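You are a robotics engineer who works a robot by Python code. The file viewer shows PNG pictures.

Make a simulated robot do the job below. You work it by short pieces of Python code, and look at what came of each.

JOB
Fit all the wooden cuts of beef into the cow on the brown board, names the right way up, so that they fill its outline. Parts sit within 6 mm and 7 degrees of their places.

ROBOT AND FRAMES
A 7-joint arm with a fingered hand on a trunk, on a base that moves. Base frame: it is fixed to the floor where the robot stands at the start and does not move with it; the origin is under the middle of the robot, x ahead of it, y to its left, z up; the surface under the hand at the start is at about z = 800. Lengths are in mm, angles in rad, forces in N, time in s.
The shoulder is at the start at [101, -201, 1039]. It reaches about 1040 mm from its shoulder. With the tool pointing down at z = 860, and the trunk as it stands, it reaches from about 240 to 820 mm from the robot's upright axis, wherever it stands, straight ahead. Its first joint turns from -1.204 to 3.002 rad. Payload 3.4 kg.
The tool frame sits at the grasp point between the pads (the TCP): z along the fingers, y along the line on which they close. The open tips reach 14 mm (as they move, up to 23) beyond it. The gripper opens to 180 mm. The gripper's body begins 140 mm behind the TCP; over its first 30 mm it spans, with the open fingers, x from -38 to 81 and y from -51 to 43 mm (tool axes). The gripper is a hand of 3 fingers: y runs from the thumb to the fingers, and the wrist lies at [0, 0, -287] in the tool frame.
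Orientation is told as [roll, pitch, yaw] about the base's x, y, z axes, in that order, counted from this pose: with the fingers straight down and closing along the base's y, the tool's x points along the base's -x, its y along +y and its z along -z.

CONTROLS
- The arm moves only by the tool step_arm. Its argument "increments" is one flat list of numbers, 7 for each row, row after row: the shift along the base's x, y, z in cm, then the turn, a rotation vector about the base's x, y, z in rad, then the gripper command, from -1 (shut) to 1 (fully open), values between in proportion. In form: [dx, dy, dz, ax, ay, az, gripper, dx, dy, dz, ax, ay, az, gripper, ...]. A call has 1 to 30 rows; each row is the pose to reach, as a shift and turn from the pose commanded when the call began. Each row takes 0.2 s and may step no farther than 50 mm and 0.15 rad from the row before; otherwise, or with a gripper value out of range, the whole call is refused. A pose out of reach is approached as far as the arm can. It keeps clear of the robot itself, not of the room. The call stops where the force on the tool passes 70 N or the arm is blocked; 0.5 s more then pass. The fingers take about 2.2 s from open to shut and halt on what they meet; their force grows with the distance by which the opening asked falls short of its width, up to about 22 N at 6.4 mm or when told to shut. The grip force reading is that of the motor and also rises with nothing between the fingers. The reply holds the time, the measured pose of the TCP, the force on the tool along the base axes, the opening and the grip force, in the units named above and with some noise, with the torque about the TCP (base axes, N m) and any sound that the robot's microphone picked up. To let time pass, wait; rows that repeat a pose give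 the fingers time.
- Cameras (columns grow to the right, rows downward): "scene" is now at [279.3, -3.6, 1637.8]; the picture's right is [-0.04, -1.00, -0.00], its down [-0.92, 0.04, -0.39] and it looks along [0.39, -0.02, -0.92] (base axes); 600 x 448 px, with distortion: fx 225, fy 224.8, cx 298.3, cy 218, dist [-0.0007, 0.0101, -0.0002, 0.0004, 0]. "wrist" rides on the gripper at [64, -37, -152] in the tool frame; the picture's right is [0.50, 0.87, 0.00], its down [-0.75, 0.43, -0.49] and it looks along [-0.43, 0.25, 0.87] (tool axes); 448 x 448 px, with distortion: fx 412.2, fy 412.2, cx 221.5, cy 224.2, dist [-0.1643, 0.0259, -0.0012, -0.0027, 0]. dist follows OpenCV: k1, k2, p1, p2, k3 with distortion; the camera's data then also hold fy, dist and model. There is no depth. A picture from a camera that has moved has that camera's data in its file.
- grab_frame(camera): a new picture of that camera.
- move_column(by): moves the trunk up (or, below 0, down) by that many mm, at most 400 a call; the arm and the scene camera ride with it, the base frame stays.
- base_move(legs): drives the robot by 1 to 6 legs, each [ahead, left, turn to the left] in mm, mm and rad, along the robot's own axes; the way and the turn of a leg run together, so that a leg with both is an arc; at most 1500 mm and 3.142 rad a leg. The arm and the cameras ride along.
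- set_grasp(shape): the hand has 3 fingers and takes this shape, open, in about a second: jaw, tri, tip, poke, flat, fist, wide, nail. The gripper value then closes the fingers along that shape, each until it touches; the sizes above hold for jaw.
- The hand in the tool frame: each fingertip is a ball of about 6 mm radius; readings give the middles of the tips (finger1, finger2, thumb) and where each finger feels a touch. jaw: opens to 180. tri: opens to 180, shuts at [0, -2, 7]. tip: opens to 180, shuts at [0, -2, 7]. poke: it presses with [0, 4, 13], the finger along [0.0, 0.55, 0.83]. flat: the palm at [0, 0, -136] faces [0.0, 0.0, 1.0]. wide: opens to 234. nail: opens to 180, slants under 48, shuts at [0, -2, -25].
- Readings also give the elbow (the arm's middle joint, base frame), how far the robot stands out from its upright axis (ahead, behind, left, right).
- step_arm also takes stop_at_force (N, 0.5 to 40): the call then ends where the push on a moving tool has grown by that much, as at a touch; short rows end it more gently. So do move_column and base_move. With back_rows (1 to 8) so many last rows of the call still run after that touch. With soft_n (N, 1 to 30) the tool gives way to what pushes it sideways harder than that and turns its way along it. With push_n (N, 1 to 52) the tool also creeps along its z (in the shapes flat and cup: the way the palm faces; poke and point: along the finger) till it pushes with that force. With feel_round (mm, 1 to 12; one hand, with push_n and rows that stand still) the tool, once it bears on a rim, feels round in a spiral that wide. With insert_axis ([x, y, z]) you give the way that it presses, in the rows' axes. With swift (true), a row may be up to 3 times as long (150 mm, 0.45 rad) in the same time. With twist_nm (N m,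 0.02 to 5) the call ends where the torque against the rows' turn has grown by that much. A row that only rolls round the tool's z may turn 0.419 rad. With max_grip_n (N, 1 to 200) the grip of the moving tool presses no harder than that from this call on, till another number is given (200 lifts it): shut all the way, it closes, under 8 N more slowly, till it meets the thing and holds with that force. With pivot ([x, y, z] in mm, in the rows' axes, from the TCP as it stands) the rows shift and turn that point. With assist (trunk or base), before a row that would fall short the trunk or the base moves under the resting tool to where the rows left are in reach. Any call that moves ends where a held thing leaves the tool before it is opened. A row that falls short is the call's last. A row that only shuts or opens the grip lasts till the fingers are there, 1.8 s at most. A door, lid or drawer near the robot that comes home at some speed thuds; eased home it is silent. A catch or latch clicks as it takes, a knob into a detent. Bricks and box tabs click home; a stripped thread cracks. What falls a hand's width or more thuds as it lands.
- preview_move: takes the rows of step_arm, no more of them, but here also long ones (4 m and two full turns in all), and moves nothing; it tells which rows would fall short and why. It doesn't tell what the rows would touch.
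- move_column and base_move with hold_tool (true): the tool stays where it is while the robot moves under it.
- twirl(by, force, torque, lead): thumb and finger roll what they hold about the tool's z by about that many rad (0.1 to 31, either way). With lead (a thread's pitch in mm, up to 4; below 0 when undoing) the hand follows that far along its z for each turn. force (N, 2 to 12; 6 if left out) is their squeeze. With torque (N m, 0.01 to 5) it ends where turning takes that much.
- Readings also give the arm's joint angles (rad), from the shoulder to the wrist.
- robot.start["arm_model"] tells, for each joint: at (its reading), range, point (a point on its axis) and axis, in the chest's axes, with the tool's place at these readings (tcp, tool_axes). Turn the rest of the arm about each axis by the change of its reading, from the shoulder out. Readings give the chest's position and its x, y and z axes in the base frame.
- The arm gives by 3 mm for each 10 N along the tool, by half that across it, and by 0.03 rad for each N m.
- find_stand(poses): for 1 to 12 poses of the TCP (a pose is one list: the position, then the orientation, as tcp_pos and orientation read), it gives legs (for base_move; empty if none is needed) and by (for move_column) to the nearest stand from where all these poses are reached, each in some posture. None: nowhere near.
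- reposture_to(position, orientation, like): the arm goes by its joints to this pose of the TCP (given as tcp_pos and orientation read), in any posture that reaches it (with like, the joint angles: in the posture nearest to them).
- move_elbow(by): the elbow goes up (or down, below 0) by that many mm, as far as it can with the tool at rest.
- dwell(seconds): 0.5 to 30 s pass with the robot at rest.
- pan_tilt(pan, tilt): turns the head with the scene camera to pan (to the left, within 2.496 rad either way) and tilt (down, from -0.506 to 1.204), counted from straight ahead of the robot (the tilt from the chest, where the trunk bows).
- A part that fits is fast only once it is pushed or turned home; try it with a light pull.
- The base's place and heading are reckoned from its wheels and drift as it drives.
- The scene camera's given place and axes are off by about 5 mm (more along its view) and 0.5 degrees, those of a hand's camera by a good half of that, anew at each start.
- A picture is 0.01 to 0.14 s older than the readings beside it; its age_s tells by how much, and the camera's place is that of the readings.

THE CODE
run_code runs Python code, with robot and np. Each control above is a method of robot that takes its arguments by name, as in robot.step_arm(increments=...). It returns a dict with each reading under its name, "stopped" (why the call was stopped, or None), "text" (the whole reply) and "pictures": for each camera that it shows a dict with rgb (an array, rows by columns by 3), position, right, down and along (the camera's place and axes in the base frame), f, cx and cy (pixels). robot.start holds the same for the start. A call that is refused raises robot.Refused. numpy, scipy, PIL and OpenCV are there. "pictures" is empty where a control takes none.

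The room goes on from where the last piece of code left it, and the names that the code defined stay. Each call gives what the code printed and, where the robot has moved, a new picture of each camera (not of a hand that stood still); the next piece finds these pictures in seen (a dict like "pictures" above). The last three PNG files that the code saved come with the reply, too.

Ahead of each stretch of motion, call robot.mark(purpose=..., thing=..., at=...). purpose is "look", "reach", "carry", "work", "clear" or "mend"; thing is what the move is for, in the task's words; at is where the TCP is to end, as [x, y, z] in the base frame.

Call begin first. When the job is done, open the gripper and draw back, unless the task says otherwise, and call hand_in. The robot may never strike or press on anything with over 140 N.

Request:
begin()

```text
The code runs in /workdir/runs/start0.
time_s: 0.0
tcp_pos: [385.2, 219.0, 1058.1]
orientation: [0.001, 0.003, 0.0]
contact_force: [-0.4, 0.3, -0.1]
torque: [-0.05, 0.0, -0.02]
opening: 179.8
grip_force: 0.0
shape: jaw
fingertips: [[83.3, 47.9, 6.8], [-83.3, 48.2, 7.0], [0.2, -96.1, 7.7]]
joint angles: [2.197, -0.183, -0.991, 1.679, 2.007, -2.009, 0.492]
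elbow: [446.1, -105.3, 1182.6]
trunk travel left (down, up): [-150.0, 392.0]
robot x, y, heading: [4.7, -0.0, 0.0]
stands out: [527.0, 256.0, 276.0, 270.0]
chest position: [85.5, -0.2, 1042.8]
chest axes: [[0.961, 0.0002, -0.2766], [0.0, 1.0, 0.0007], [0.2766, -0.0007, 0.961]]
head pan, tilt: [-0.042, 1.164]
at 0 s; pictures: scene, wrist
```

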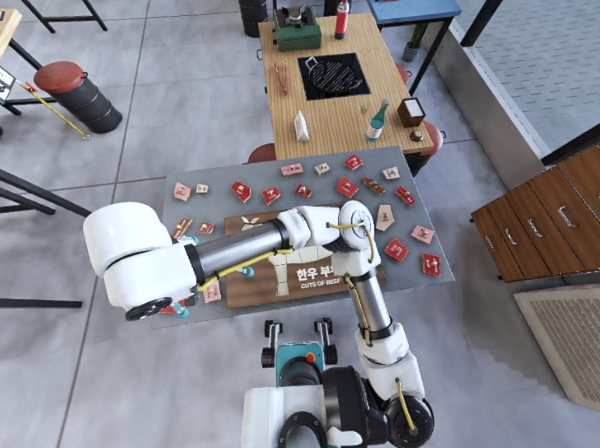

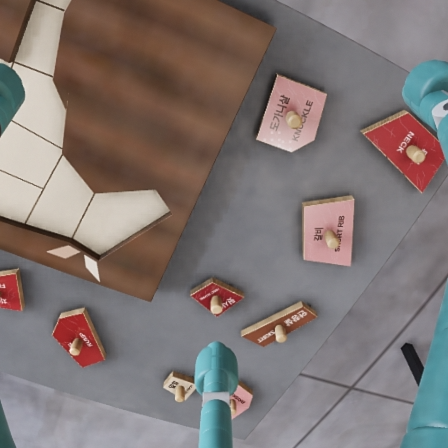

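```python
import cv2, json, os
from PIL import Image
print(robot.start.keys())
for k,v in robot.start.items():
    if k not in('pictures','text'): print(k, v)
for c,p in robot.start['pictures'].items():
    print(c,{k:(v if k!='rgb' else v.shape) for k,v in p.items()})
def up(rgb,box=None,s=3,name='a.png'):
    if box: rgb=rgb[box[1]:box[3],box[0]:box[2]]
    im=cv2.resize(np.ascontiguousarray(rgb),None,fx=s,fy=s,interpolation=cv2.INTER_CUBIC)
    Image.fromarray(im).save(name)
P=robot.start['pictures']
up(P['scene']['rgb'],(130,130,470,340),4.5,'s.png')
up(P['wrist']['rgb'],None,3,'w.png')
print(os.listdir('.'))
```

```text
dict_keys(['stopped', 'text', 'time_s', 'tcp_pos', 'orientation', 'contact_force', 'torque', 'opening', 'grip_force', 'shape', 'fingertips', 'joint angles', 'elbow', 'trunk travel left (down, up)', 'robot x, y, heading', 'stands out', 'chest position', 'chest axes', 'head pan, tilt', 'pictures', 'arm_model'])
stopped None
time_s 0.0
tcp_pos [385.2, 219.0, 1058.1]
orientation [0.001, 0.003, 0.0]
contact_force [-0.4, 0.3, -0.1]
torque [-0.05, 0.0, -0.02]
opening 179.8
grip_force 0.0
shape jaw
fingertips [[83.3, 47.9, 6.8], [-83.3, 48.2, 7.0], [0.2, -96.1, 7.7]]
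joint angles [2.197, -0.183, -0.991, 1.679, 2.007, -2.009, 0.492]
elbow [446.1, -105.3, 1182.6]
trunk travel left (down, up) [-150.0, 392.0]
robot x, y, heading [4.7, -0.0, 0.0]
stands out [527.0, 256.0, 276.0, 270.0]
chest position [85.5, -0.2, 1042.8]
chest axes [[0.961, 0.0002, -0.2766], [0.0, 1.0, 0.0007], [0.2766, -0.0007, 0.961]]
head pan, tilt [-0.042, 1.164]
arm_model {'at': [2.19754, -0.18396, -0.991, 1.67831, 2.00678, -2.00905, 0.49183], 'range': [[-1.15192, 2.96706], [-0.40143, 2.56563], [-2.56563, 2.56563], [0.03491, 2.51327], [-2.86234, 2.86234], [-2.00713, 2.00713], [-3.00197, 3.00197]], 'point': [[15.3, -125.3, -0.2], [15.3, -200.2, -0.2], [106.9, -179.1, 66.8], [306.4, -103.3, 234.3], [270.0, -3.8, 286.6], [198.4, 220.3, 372.3], [213.8, 220.3, 319.5]], 'axis': [[-0.0002, -1.0, 0.0007], [0.59, -0.0007, -0.8074], [0.7938, 0.1832, 0.5799], [-0.4128, -0.5379, 0.735], [-0.5292, 0.7984, 0.2871], [0.8463, 0.4723, 0.2464], [0.28, -0.0008, -0.96]], 'slides': [False, False, False, False, False, False, False], 'tcp': [278.8, 220.1, 96.6], 'tool_axes': [[-0.96, -0.0001, -0.28], [0.0002, 1.0, -0.0007], [0.28, -0.0008, -0.96]]}
scene {'position': array([ 279.3,   -3.6, 1637.8]), 'right': array([-4.130e-02, -9.991e-01, -6.000e-04]), 'down': array([-0.9195,  0.0382, -0.3912]), 'along': array([ 0.3909, -0.0156, -0.9203]), 'f': 225.0, 'cx': 298.3, 'cy': 218.0, 'fy': 224.8, 'dist': array([-0.0007,  0.0101, -0.0002,  0.0004,  0.    ]), 'model': 'radial', 'age_s': 0.038, 'rgb': (448, 600, 3)}
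wrist {'position': array([ 322.6,  181.2, 1210.3]), 'right': array([-5.004e-01,  8.658e-01,  7.000e-04]), 'down': array([0.7541, 0.4354, 0.4917]), 'along': array([ 0.4254,  0.2466, -0.8708]), 'f': 412.2, 'cx': 221.5, 'cy': 224.2, 'fy': 412.2, 'dist': array([-0.1643,  0.0259, -0.0012, -0.0027,  0.    ]), 'model': 'radial', 'age_s': 0.03, 'rgb': (448, 448, 3)}
['now.json', '.link', '.new', '.mark', 's.png', 'w.png', '.shown', 'printed.txt', 'pics']
at 0 s; pictures: s.png, w.png
```

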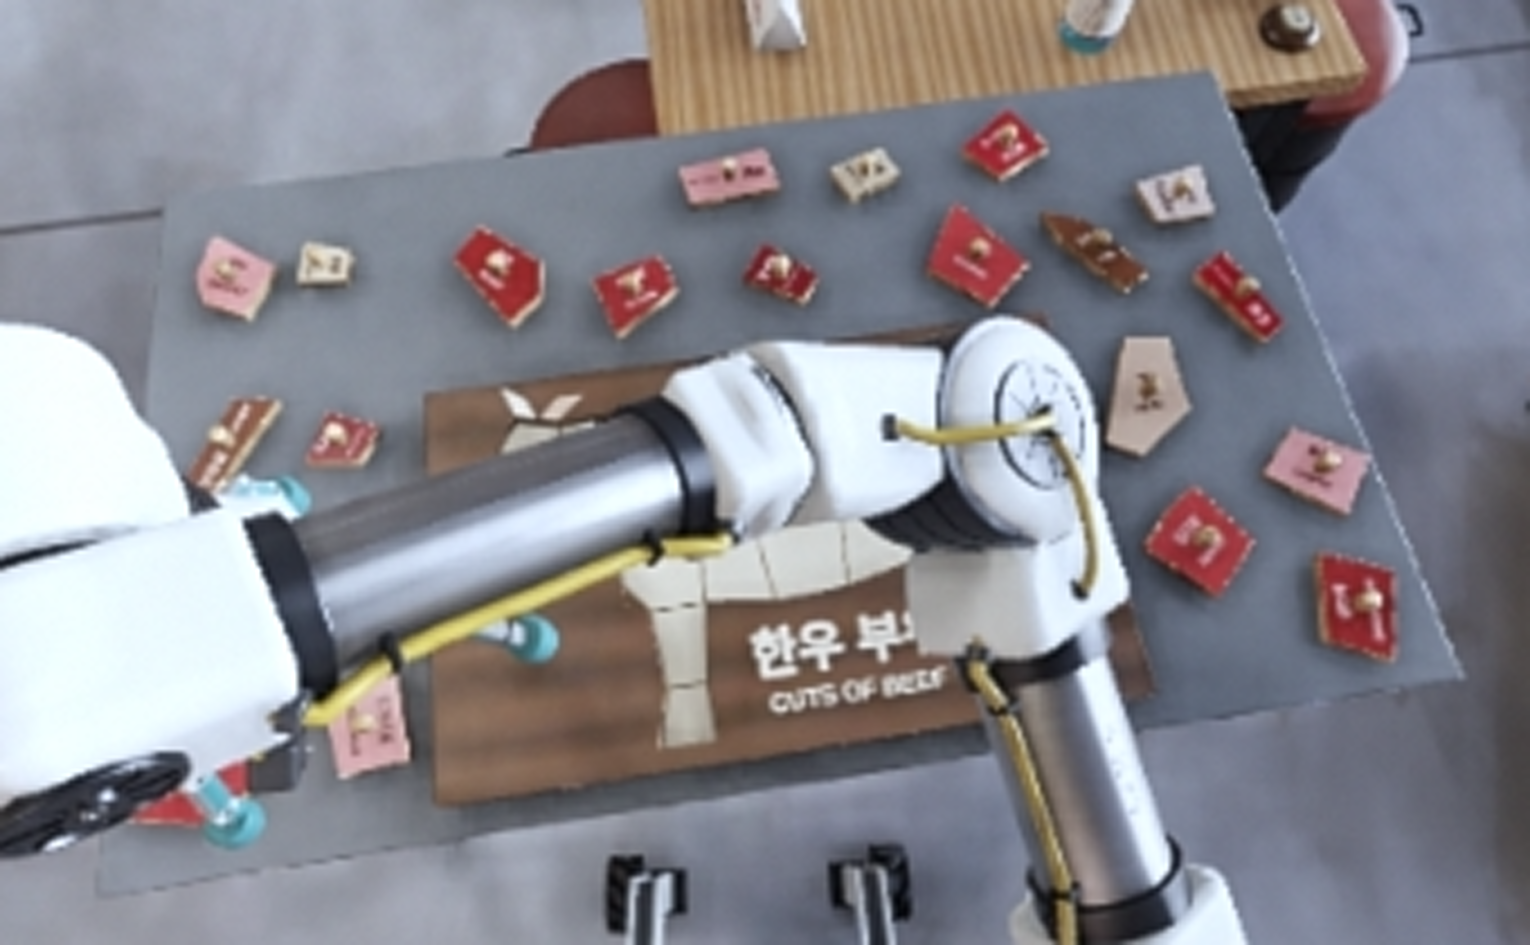

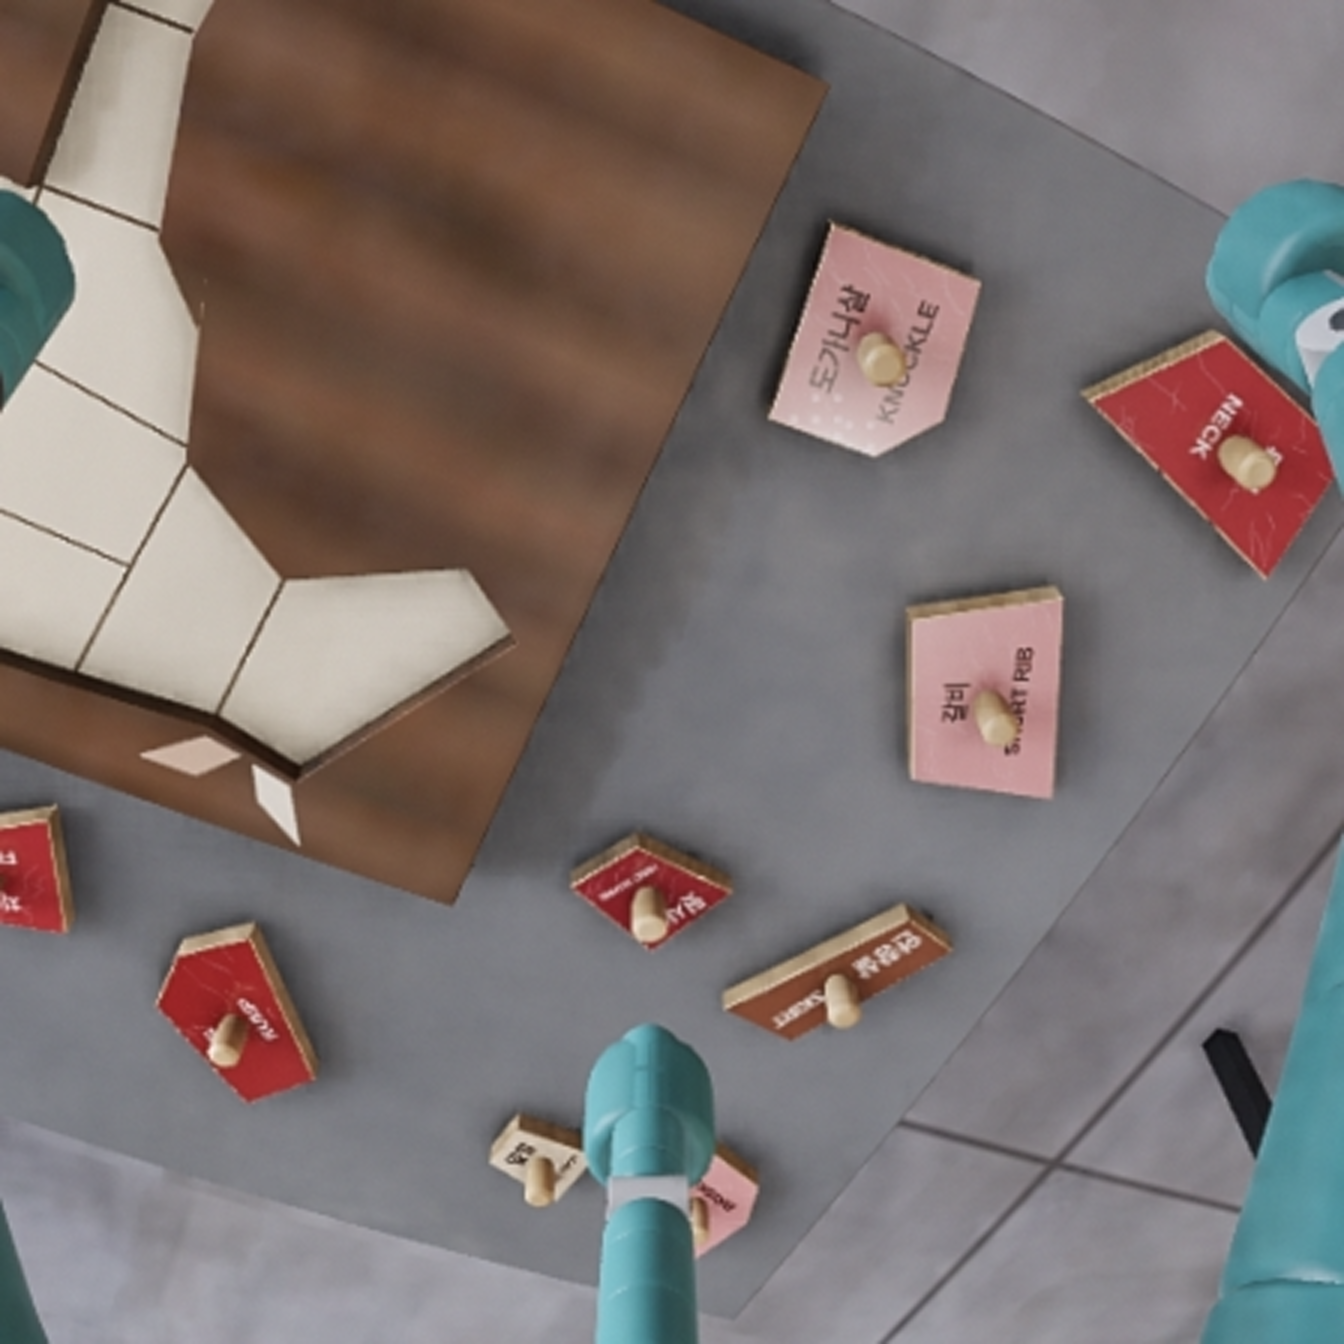

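```python
src = r'''
import numpy as np, cv2, pickle
from PIL import Image
from scipy.spatial.transform import Rotation as Rot
R0=np.diag([-1.,1.,-1.])
def Rtool(o): return Rot.from_euler('xyz',o).as_matrix()@R0
def camR(p):
    R=np.array([p['right'],p['down'],p['along']],float).T
    u,s,vt=np.linalg.svd(R); return u@vt
def KD(p): return np.array([[p['f'],0,p['cx']],[0,p['fy'],p['cy']],[0,0,1.]]),np.array(p['dist'],float)
def proj(p,X):
    X=np.asarray(X,float); sh=X.shape[:-1]; X=X.reshape(-1,3)
    c=(X-np.array(p['position']))@camR(p)
    z=np.maximum(c[:,2],1e-3); x=c[:,0]/z; y=c[:,1]/z
    k1,k2,p1,p2,k3=p['dist']; r2=x*x+y*y
    f=1+k1*r2+k2*r2*r2+k3*r2**3
    xd=x*f+2*p1*x*y+p2*(r2+2*x*x); yd=y*f+p1*(r2+2*y*y)+2*p2*x*y
    return np.stack([p['f']*xd+p['cx'],p['fy']*yd+p['cy']],-1).reshape(sh+(2,))
def ray(p,uv):
    K,D=KD(p); uv=np.asarray(uv,float).reshape(-1,1,2)
    n=cv2.undistortPointsIter(uv,K,D,None,None,(3,50,1e-9)).reshape(-1,2)
    return np.c_[n,np.ones(len(n))]@camR(p).T
def back(p,uv,z):
    d=ray(p,uv); o=np.array(p['position'],float)
    return o+d*((z-o[2])/d[:,2])[:,None]
def ortho(p,z,xr,yr,s,interp=cv2.INTER_CUBIC):
    # rows: x from high to low ; cols: y from high to low ; s px per mm
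    xs=xr[1]-np.arange(int((xr[1]-xr[0])*s))/s; ys=yr[1]-np.arange(int((yr[1]-yr[0])*s))/s
    X,Y=np.meshgrid(xs,ys,indexing='ij')
    uv=proj(p,np.stack([X,Y,np.full_like(X,z)],-1)).astype(np.float32)
    return cv2.remap(np.ascontiguousarray(p['rgb']),uv[...,0],uv[...,1],interp,borderValue=0)
def grid(im,xr,yr,s,step=50):
    im=im.copy()
    for x in np.arange(np.ceil(xr[0]/step)*step,xr[1],step):
        r=int((xr[1]-x)*s); cv2.line(im,(0,r),(12,r),(255,255,0),1); cv2.putText(im,str(int(x)),(14,r+4),0,0.4,(255,255,0),1)
    for y in np.arange(np.ceil(yr[0]/step)*step,yr[1],step):
        c=int((yr[1]-y)*s); cv2.line(im,(c,0),(c,12),(255,255,0),1); cv2.putText(im,str(int(y)),(c-12,24),0,0.4,(255,255,0),1)
    return im
def save(im,n): Image.fromarray(im).save(n)
'''
open('lib.py','w').write(src); exec(src)
fr=[robot.grab_frame(camera='scene')['pictures']['scene'] for i in range(6)]
S0=dict(fr[0]); S0['rgb']=np.mean([f['rgb'] for f in fr],0).astype(np.uint8)
print([f['position'] for f in fr])
xr,yr=(200,950),(-650,620)
save(grid(ortho(S0,810,xr,yr,1.3),xr,yr,1.3),'s.png')
r=robot.grab_frame(camera='wrist'); print(r.keys()); print(r['text'])
xr,yr=(250,800),(0,600)
save(grid(ortho(P['wrist'],810,xr,yr,2.2),xr,yr,2.2),'w.png')
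```

```text
[array([ 279.3,   -3.6, 1637.8]), array([ 279.3,   -3.6, 1637.8]), array([ 279.3,   -3.6, 1637.8]), array([ 279.3,   -3.6, 1637.8]), array([ 279.3,   -3.6, 1637.8]), array([ 279.3,   -3.6, 1637.8])]
dict_keys(['stopped', 'text', 'taken', 'pictures'])
taken
at 0 s; pictures: s.png, w.png
```

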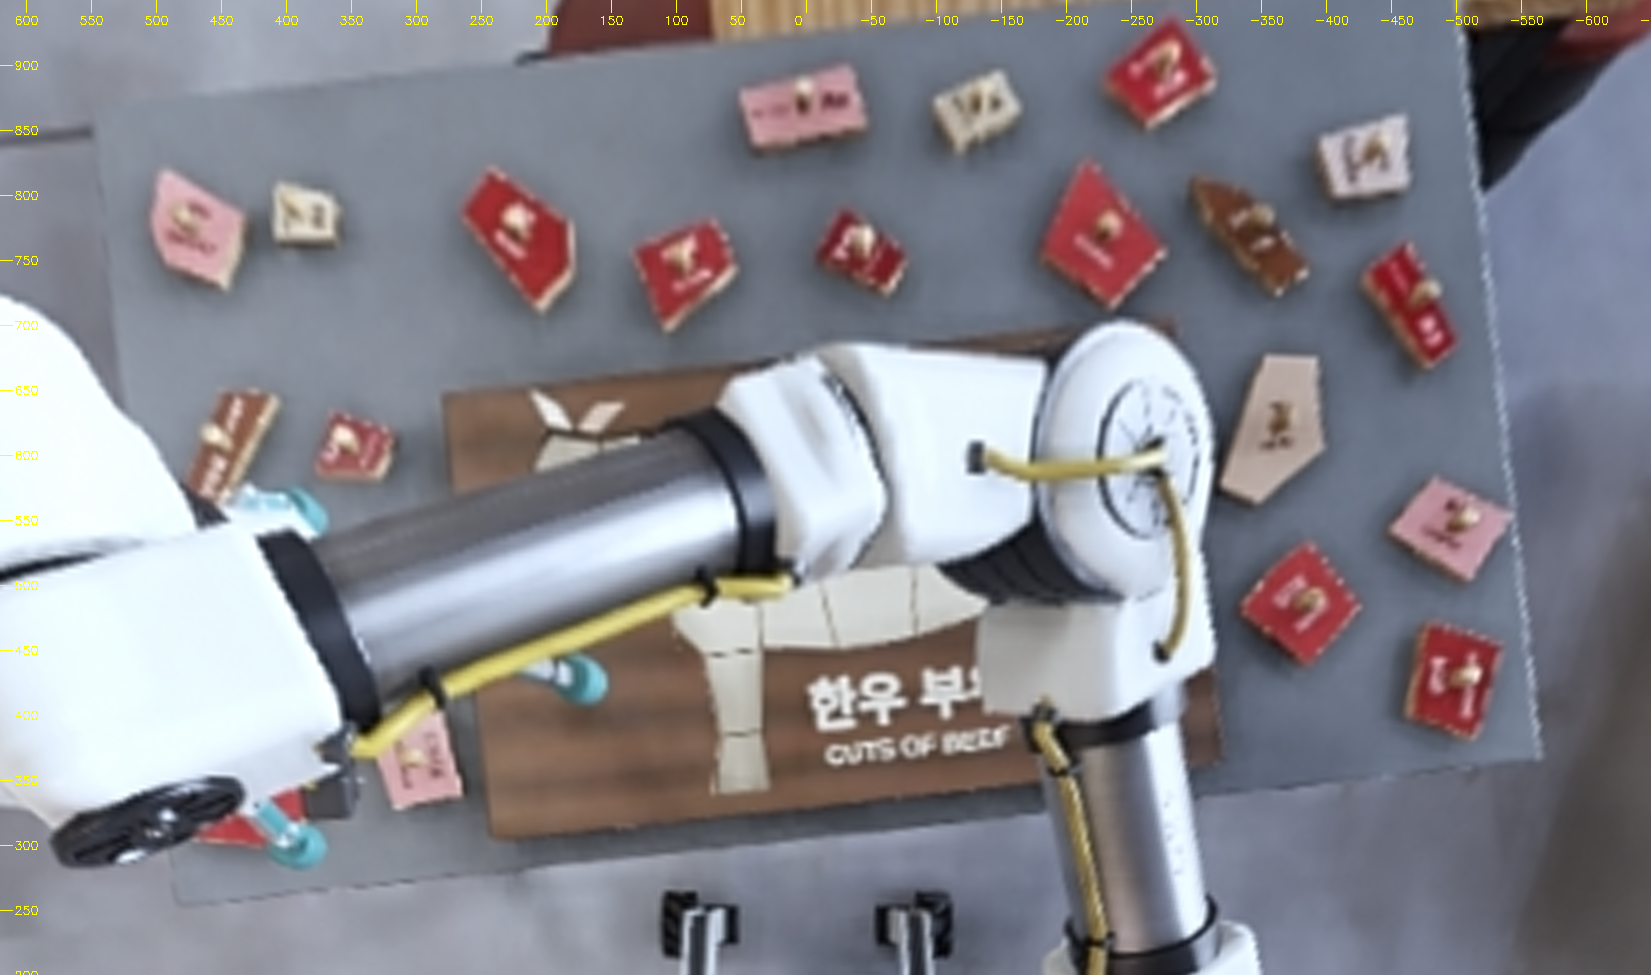

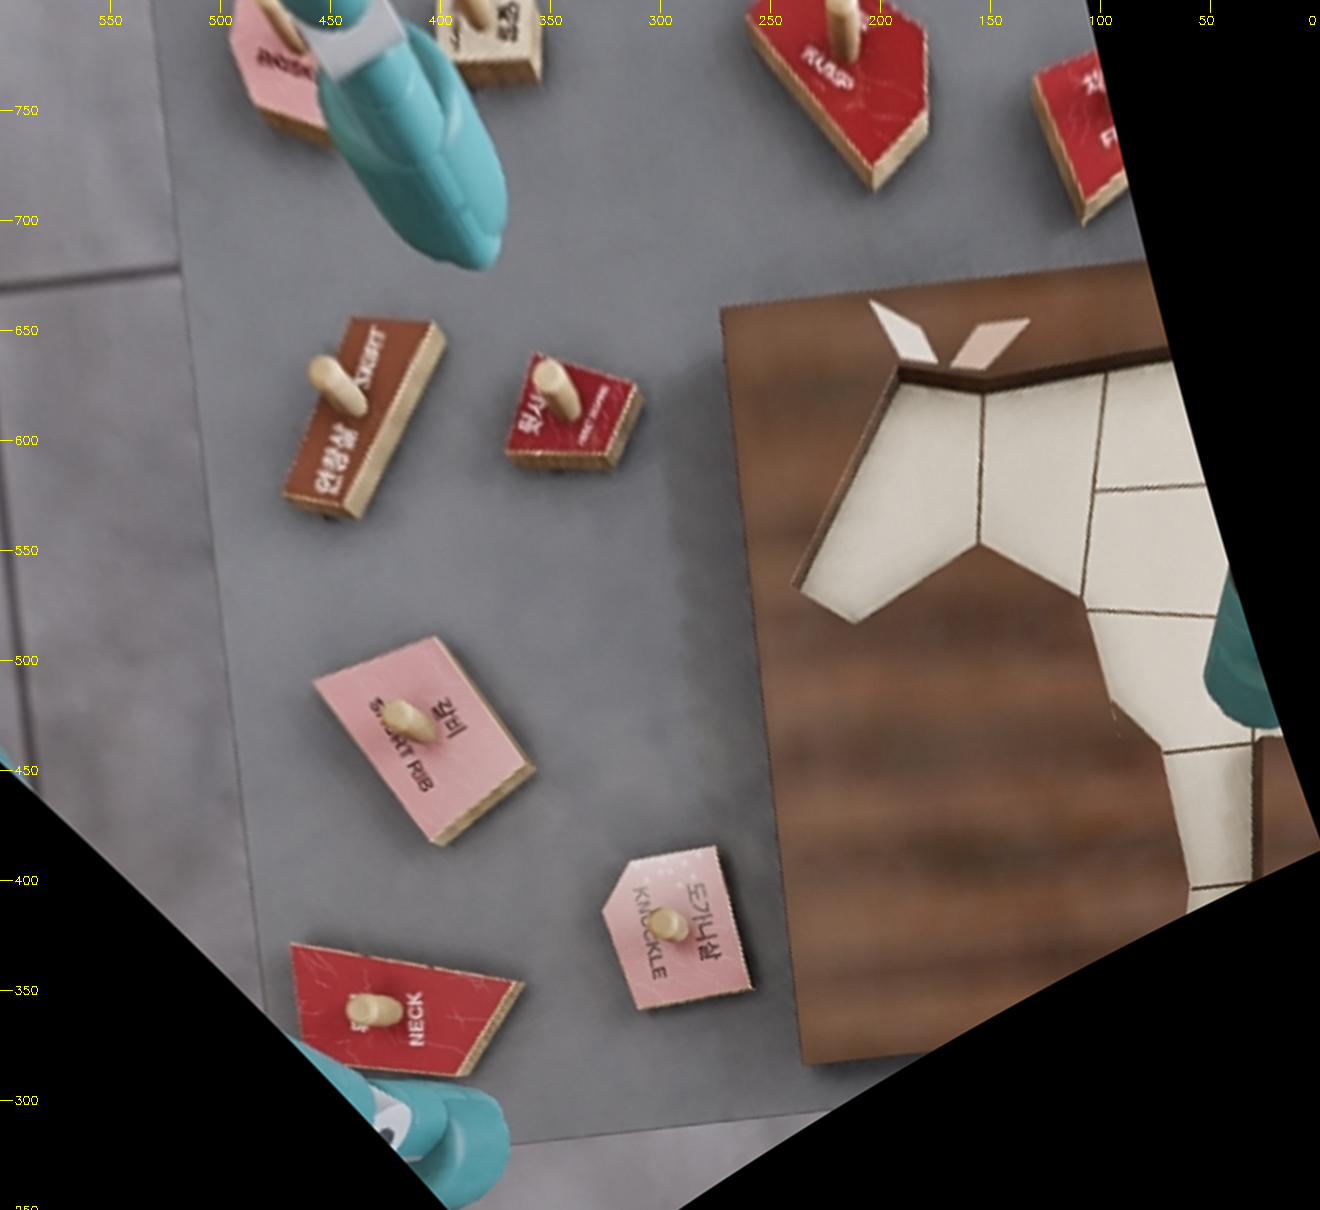

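```python
src2=r'''
from scipy.optimize import least_squares
AM=robot.start['arm_model']
def fk(q,chest_p,chest_ax,allpts=False):
    T=np.eye(4); pts=[]
    for i in range(7):
        a=np.array(AM['axis'][i]);a=a/np.linalg.norm(a); p=np.array(AM['point'][i])
        pts.append(T[:3,:3]@p+T[:3,3])
        R=Rot.from_rotvec(a*(q[i]-AM['at'][i])).as_matrix()
        M=np.eye(4);M[:3,:3]=R;M[:3,3]=p-R@p
        T=T@M
    C=np.array(chest_ax).T
    pos=C@(T[:3,:3]@np.array(AM['tcp'])+T[:3,3])+chest_p
    Rr=C@T[:3,:3]@np.array(AM['tool_axes']).T
    if allpts: return pos,Rr,np.array([C@p+chest_p for p in pts])
    return pos,Rr
'''
exec(src2)
st=robot.start
print(fk(st['joint angles'],np.array(st['chest position']),st['chest axes'],True))
pcs={'brisket':(772,465),'foot1':(780,382),'rump':(765,220),'flank':(745,93),'pink5':(865,3),'dred6':(752,-43),'cream7':(862,-130),'red8':(888,-272),'round':(765,-228),'brown10':(770,-340),'lpink11':(825,-428),'red12':(712,-465),'head':(620,-362),'pink14':(545,-495),'red15':(485,-380),'red16':(425,-497),'skirt':(610,435),'hshank':(607,341),'knuckle':(378,292),'neck':(340,420),'srib':(465,408)}
for k,v in pcs.items():
    r=robot.find_stand(poses=[[v[0],v[1],835,0,0,0],[v[0],v[1],900,0,0,0]])
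    print(k,v,{a:b for a,b in r.items() if a not in('pictures',)})
```

```text
(array([ 380.33922833,  219.5668306 , 1058.57725211]), array([[-1.00000919e+00,  4.11166931e-04,  3.17641178e-03],
       [ 3.17043998e-04,  1.00000043e+00,  7.30889740e-05],
       [-3.17647718e-03,  1.18382297e-04, -1.00000980e+00]]), array([[ 100.14798   , -125.4968    , 1038.28811   ],
       [ 100.14795055, -200.3968    , 1038.23568007],
       [ 206.74778149, -179.43434343, 1077.25027045],
       [ 444.92306777, -103.96125254, 1182.98548302],
       [ 424.45241291,   -4.51011541, 1243.40663753],
       [ 379.439009  ,  219.51608842, 1345.76407923],
       [ 379.61372233,  219.56410831, 1290.76357749]]))
brisket (772, 465) {'stopped': None, 'text': 'legs: [[75.0, 300.0, 0.0], [0.0, 0.0, 0.524]]\nby: 0.0', 'legs': [[75.0, 300.0, 0.0], [0.0, 0.0, 0.524]], 'by': 0.0}
foot1 (780, 382) {'stopped': None, 'text': 'legs: [[75.0, 225.0, 0.0], [0.0, 0.0, 0.524]]\nby: 0.0', 'legs': [[75.0, 225.0, 0.0], [0.0, 0.0, 0.524]], 'by': 0.0}
rump (765, 220) {'stopped': None, 'text': 'legs: [[150.0, 150.0, 0.0]]\nby: 0.0', 'legs': [[150.0, 150.0, 0.0]], 'by': 0.0}
flank (745, 93) {'stopped': None, 'text': 'legs: [[150.0, 0.0, 0.0]]\nby: 0.0', 'legs': [[150.0, 0.0, 0.0]], 'by': 0.0}
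pink5 (865, 3) {'stopped': None, 'text': 'legs: [[225.0, 0.0, 0.0]]\nby: 0.0', 'legs': [[225.0, 0.0, 0.0]], 'by': 0.0}
dred6 (752, -43) {'stopped': None, 'text': 'legs: [[75.0, 75.0, 0.0]]\nby: 0.0', 'legs': [[75.0, 75.0, 0.0]], 'by': 0.0}
cream7 (862, -130) {'stopped': None, 'text': 'legs: [[225.0, 0.0, 0.0]]\nby: 0.0', 'legs': [[225.0, 0.0, 0.0]], 'by': 0.0}
red8 (888, -272) {'stopped': None, 'text': 'legs: [[225.0, 0.0, 0.0]]\nby: 0.0', 'legs': [[225.0, 0.0, 0.0]], 'by': 0.0}
round (765, -228) {'stopped': None, 'text': 'legs: [[75.0, 0.0, 0.0]]\nby: 0.0', 'legs': [[75.0, 0.0, 0.0]], 'by': 0.0}
brown10 (770, -340) {'stopped': None, 'text': 'legs: [[150.0, 0.0, 0.0]]\nby: 0.0', 'legs': [[150.0, 0.0, 0.0]], 'by': 0.0}
lpink11 (825, -428) {'stopped': None, 'text': 'legs: [[150.0, -150.0, 0.0]]\nby: 0.0', 'legs': [[150.0, -150.0, 0.0]], 'by': 0.0}
red12 (712, -465) {'stopped': None, 'text': 'legs: [[75.0, -75.0, 0.0]]\nby: 0.0', 'legs': [[75.0, -75.0, 0.0]], 'by': 0.0}
head (620, -362) {'stopped': None, 'text': 'legs: []\nby: 0.0', 'legs': [], 'by': 0.0}
pink14 (545, -495) {'stopped': None, 'text': 'legs: []\nby: 0.0', 'legs': [], 'by': 0.0}
red15 (485, -380) {'stopped': None, 'text': 'legs: []\nby: 0.0', 'legs': [], 'by': 0.0}
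red16 (425, -497) {'stopped': None, 'text': 'legs: []\nby: 0.0', 'legs': [], 'by': 0.0}
skirt (610, 435) {'stopped': None, 'text': 'legs: [[75.0, 150.0, 0.0], [0.0, 0.0, 0.262]]\nby: 0.0', 'legs': [[75.0, 150.0, 0.0], [0.0, 0.0, 0.262]], 'by': 0.0}
hshank (607, 341) {'stopped': None, 'text': 'legs: [[75.0, 150.0, 0.0]]\nby: 0.0', 'legs': [[75.0, 150.0, 0.0]], 'by': 0.0}
knuckle (378, 292) {'stopped': None, 'text': 'legs: []\nby: 0.0', 'legs': [], 'by': 0.0}
neck (340, 420) {'stopped': None, 'text': 'legs: [[0.0, 150.0, 0.0]]\nby: 0.0', 'legs': [[0.0, 150.0, 0.0]], 'by': 0.0}
srib (465, 408) {'stopped': None, 'text': 'legs: [[0.0, 150.0, 0.0]]\nby: 0.0', 'legs': [[0.0, 150.0, 0.0]], 'by': 0.0}
at 0 s; pictures: scene, wrist
```

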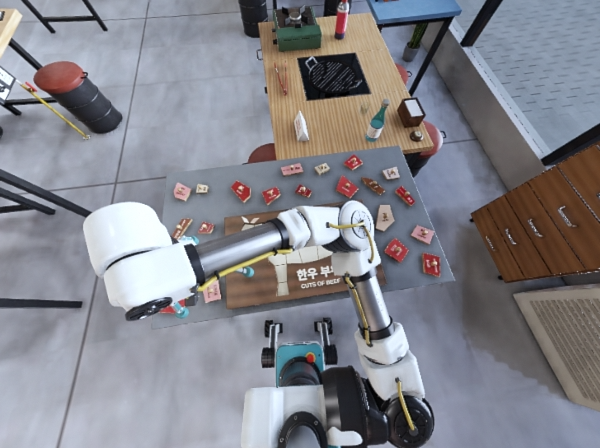

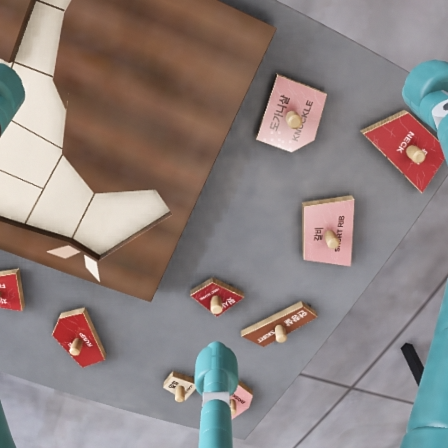

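```python
import time
src3=r'''
LOG=[]   # all wrist pictures with readings
SLOG=[]
STATE={'r':robot.start}
def rec(r,tag=''):
    if 'tcp_pos' in r: STATE['r']=r
    rr=STATE['r']
    for c,L in (('wrist',LOG),('scene',SLOG)):
        if c in r.get('pictures',{}):
            p=dict(r['pictures'][c]); p['tag']=tag
            p['tcp']=np.array(rr['tcp_pos'],float); p['ori']=np.array(rr['orientation'],float); p['base']=np.array(rr['robot x, y, heading'],float); p['q']=np.array(rr['joint angles']); p['tips']=np.array(rr['fingertips'])
            L.append(p)
    return r
def brief(r):
    print({k:r.get(k) for k in ('stopped','time_s','tcp_pos','orientation','contact_force','opening','grip_force','joint angles','robot x, y, heading')})
def cur():
    r=STATE['r']; return np.array(r['tcp_pos'],float),np.array(r['orientation'],float)
def gval(op): return float(np.clip(op/90.-1,-1,1))
def wrap(a): return (a+np.pi)%(2*np.pi)-np.pi
def rows_from(p0,o0,pts,yaws,gs):
    # pts absolute, yaws = absolute (unwrapped, continuing o0[2]); levels roll/pitch on the way
    out=[]; Rs=Rot.from_euler('xyz',o0); n=len(pts)
    for i,(p,y,g) in enumerate(zip(pts,yaws,gs)):
        k=max(0,1-(i+1)/min(n,3))
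        Rt=Rot.from_euler('xyz',[o0[0]*k,o0[1]*k,y])
        rv=(Rt*Rs.inv()).as_rotvec()
        dy=y-o0[2]
        if abs(dy)>np.pi-0.02: raise ValueError('turn too large for one call')
        out+=list((np.array(p)-p0)/10)+list(rv)+[g]
    return [float(x) for x in out]
def spline_path(way,n):
    # way: list of 3D points; rounded polyline (quadratic bezier corners), sampled with ease in/out
    way=[np.array(w,float) for w in way]
    dense=[way[0]]
    for i in range(1,len(way)-1):
        a,b,c=way[i-1],way[i],way[i+1]
        ra=min(np.linalg.norm(a-b)*0.5,60); rc=min(np.linalg.norm(c-b)*0.5,60)
        s=b+(a-b)/max(np.linalg.norm(a-b),1e-9)*ra; e=b+(c-b)/max(np.linalg.norm(c-b),1e-9)*rc
        for t in np.linspace(0,1,20): dense.append((1-t)**2*s+2*t*(1-t)*b+t*t*e)
    dense.append(way[-1]); dense=np.array(dense)
    d=np.r_[0,np.cumsum(np.linalg.norm(np.diff(dense,axis=0),axis=1))]
    u=ease(n)
    return np.stack([np.interp(u*d[-1],d,dense[:,k]) for k in range(3)],1),d[-1]
def ease(n):
    v=np.array([min(1,(i+1)/2.5,(n-i)/2.5) for i in range(n)]); return np.cumsum(v)/v.sum()
def plan(way,yaw=None,op=None,vmax=44,wmax=0.14,yawwin=(0,1),nmin=1,p0=None,o0=None,g0=None):
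    if p0 is None: p0,o0=cur()
    dy=0 if yaw is None else yaw-o0[2]
    g1=STATE.get('g',1.0) if op is None else gval(op)
    for n in range(nmin,200):
        pts,L=spline_path([p0]+list(way),n)
        u=ease(n); 
        t=np.clip(((np.arange(n)+1)/n-yawwin[0])/(yawwin[1]-yawwin[0]),0,1)
        uy=np.interp(t,np.arange(n+1)/n,np.r_[0,u])
        ys=o0[2]+dy*uy
        if np.max(np.linalg.norm(np.diff(np.r_[[p0],pts],axis=0),axis=1))<=vmax and np.max(np.abs(np.diff(np.r_[o0[2],ys])))<=wmax: break
    return pts,ys,[g1]*n
def run(pts,ys,gs,tag='',preview=False,**kw):
    p0,o0=cur()
    inc=rows_from(p0,o0,pts,ys,gs)
    if preview: return robot.preview_move(increments=inc)
    r=robot.step_arm(increments=inc,**kw); STATE['g']=gs[-1]
    return rec(r,tag)
'''
exec(src3)
rec(robot.start,'start')
pts,ys,gs=plan([(385,60,1030),(400,-150,1020),(480,-330,990),(620,-362,900)])
print(len(pts)); print(run(pts,ys,gs,preview=True)['text'])
```

```text
19
every row is in reach
fingertips at the last pose, as now bent (base frame): [[536.0, -314.0, 893.0], [702.0, -314.0, 893.0], [619.0, -458.0, 893.0]]
at 0 s; pictures: scene, wrist
```

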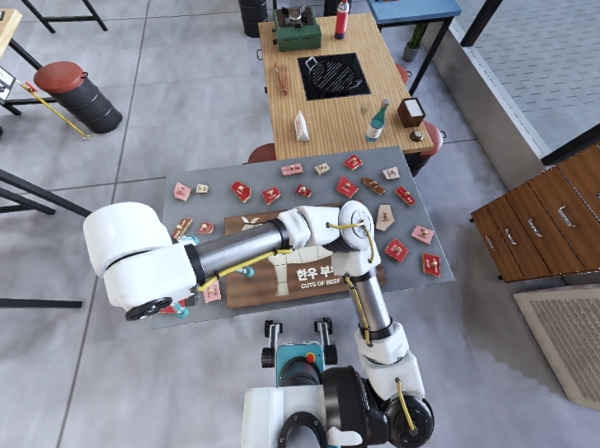

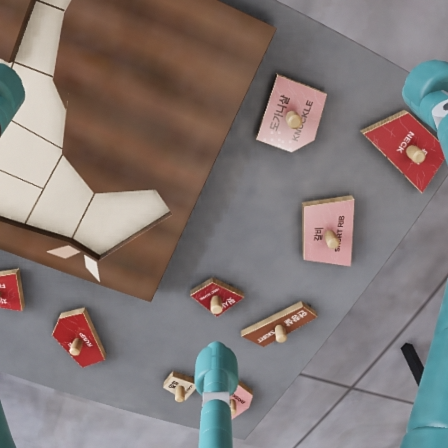

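```python
robot.mark(purpose='reach',thing='head cut',at=[620,-362,835])
r=run(*plan([(405,20,1030)],yaw=-0.1),tag='pass1'); brief(r)
r=run(*plan([(430,-170,1010)],yaw=-0.2),tag='pass2'); brief(r)
print(r['text'])
for i in (1,2):
    xr,yr=(280,950),(-400,330)
    save(grid(ortho(LOG[i],805,xr,yr,1.8),xr,yr,1.8),f'w{i}.png')
```

```text
{'stopped': None, 'time_s': 2.8, 'tcp_pos': [402.9, 21.3, 1031.2], 'orientation': [-0.003, -0.004, -0.097], 'contact_force': [0.2, 0.8, -0.5], 'opening': 179.8, 'grip_force': 0.2, 'joint angles': [2.354, 0.417, -1.185, 2.119, 2.283, -1.785, 0.4], 'robot x, y, heading': [4.7, -0.0, 0.0]}
{'stopped': None, 'time_s': 4.6, 'tcp_pos': [430.5, -173.5, 1007.8], 'orientation': [0.004, 0.0, -0.202], 'contact_force': [0.0, 0.0, -0.1], 'opening': 179.8, 'grip_force': 0.1, 'joint angles': [2.32, 0.941, -1.227, 2.288, 2.29, -1.887, 0.15], 'robot x, y, heading': [4.7, -0.0, 0.0]}
time_s: 4.6
tcp_pos: [430.5, -173.5, 1007.8]
orientation: [0.004, 0.0, -0.202]
contact_force: [0.0, 0.0, -0.1]
torque: [0.03, 0.02, 0.0]
opening: 179.8
grip_force: 0.1
shape: jaw
fingertips: [[83.3, 47.9, 6.8], [-83.3, 48.2, 7.0], [0.2, -96.1, 7.7]]
joint angles: [2.32, 0.941, -1.227, 2.288, 2.29, -1.887, 0.15]
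elbow: [319.0, -496.7, 1168.3]
joints allow a turn about the tool's z of: [3.142, -3.142]
trunk travel left (down, up): [-150.0, 392.0]
robot x, y, heading: [4.7, -0.0, 0.0]
stands out: [530.0, 256.0, 239.0, 576.0]
chest position: [84.0, -5.1, 1047.5]
chest axes: [[0.9624, 0.0013, -0.2718], [0.0, 1.0, 0.0047], [0.2718, -0.0045, 0.9623]]
head pan, tilt: [-0.042, 1.164]
Traceback (most recent call last):
  File "code5", line 8, in <module>
    save(grid(ortho(LOG[i],805,xr,yr,1.8),xr,yr,1.8),f'w{i}.png')
                    ~~~^^^
IndexError: list index out of range
at 5 s; pictures: scene, wrist
```

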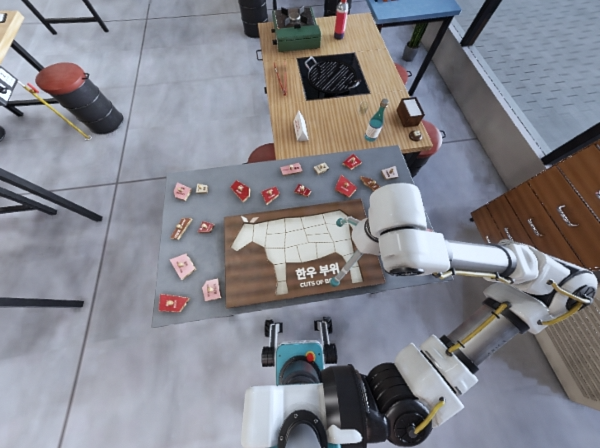

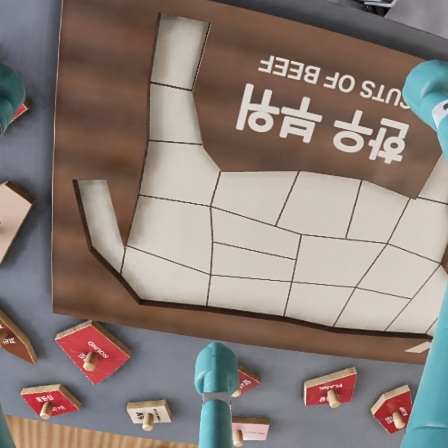

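```python
def look(tag='',n=3,cam='wrist'):
    fr=[robot.grab_frame(camera=cam) for i in range(n)]
    r=dict(fr[-1]); p=dict(r['pictures'][cam]); 
    ims=np.array([f['pictures'][cam]['rgb'] for f in fr],float)
    p['spread']=float(ims.std(0).mean()); p['allpos']=np.array([f['pictures'][cam]['position'] for f in fr])
    p['rgb']=np.round(ims.mean(0)).astype(np.uint8)
    r['pictures']={cam:p}; rec(r,tag)
    return (LOG if cam=='wrist' else SLOG)[-1]
p=look('pass2',4); print(p['spread'],p['allpos'],p['age_s'],seen['wrist']['position'])
s=look('pass2',4,'scene'); print(s['spread'],s['position'])
xr,yr=(280,950),(-400,330)
save(grid(ortho(p,805,xr,yr,2),xr,yr,2),f'w1.png')
xr,yr=(200,950),(-650,620)
save(grid(ortho(s,810,xr,yr,1.3),xr,yr,1.3),'s.png')
up(p['rgb'],None,3,'w.png')
```

```text
2.8507450912403285 [[ 361.  -197.9 1158.9]
 [ 361.  -197.9 1158.9]
 [ 361.  -197.9 1158.9]
 [ 361.  -197.9 1158.9]] 0.032 [ 361.  -197.9 1158.9]
0.6018659733699505 [ 274.7  -10.1 1641.1]
at 5 s; pictures: w1.png, s.png, w.png
```

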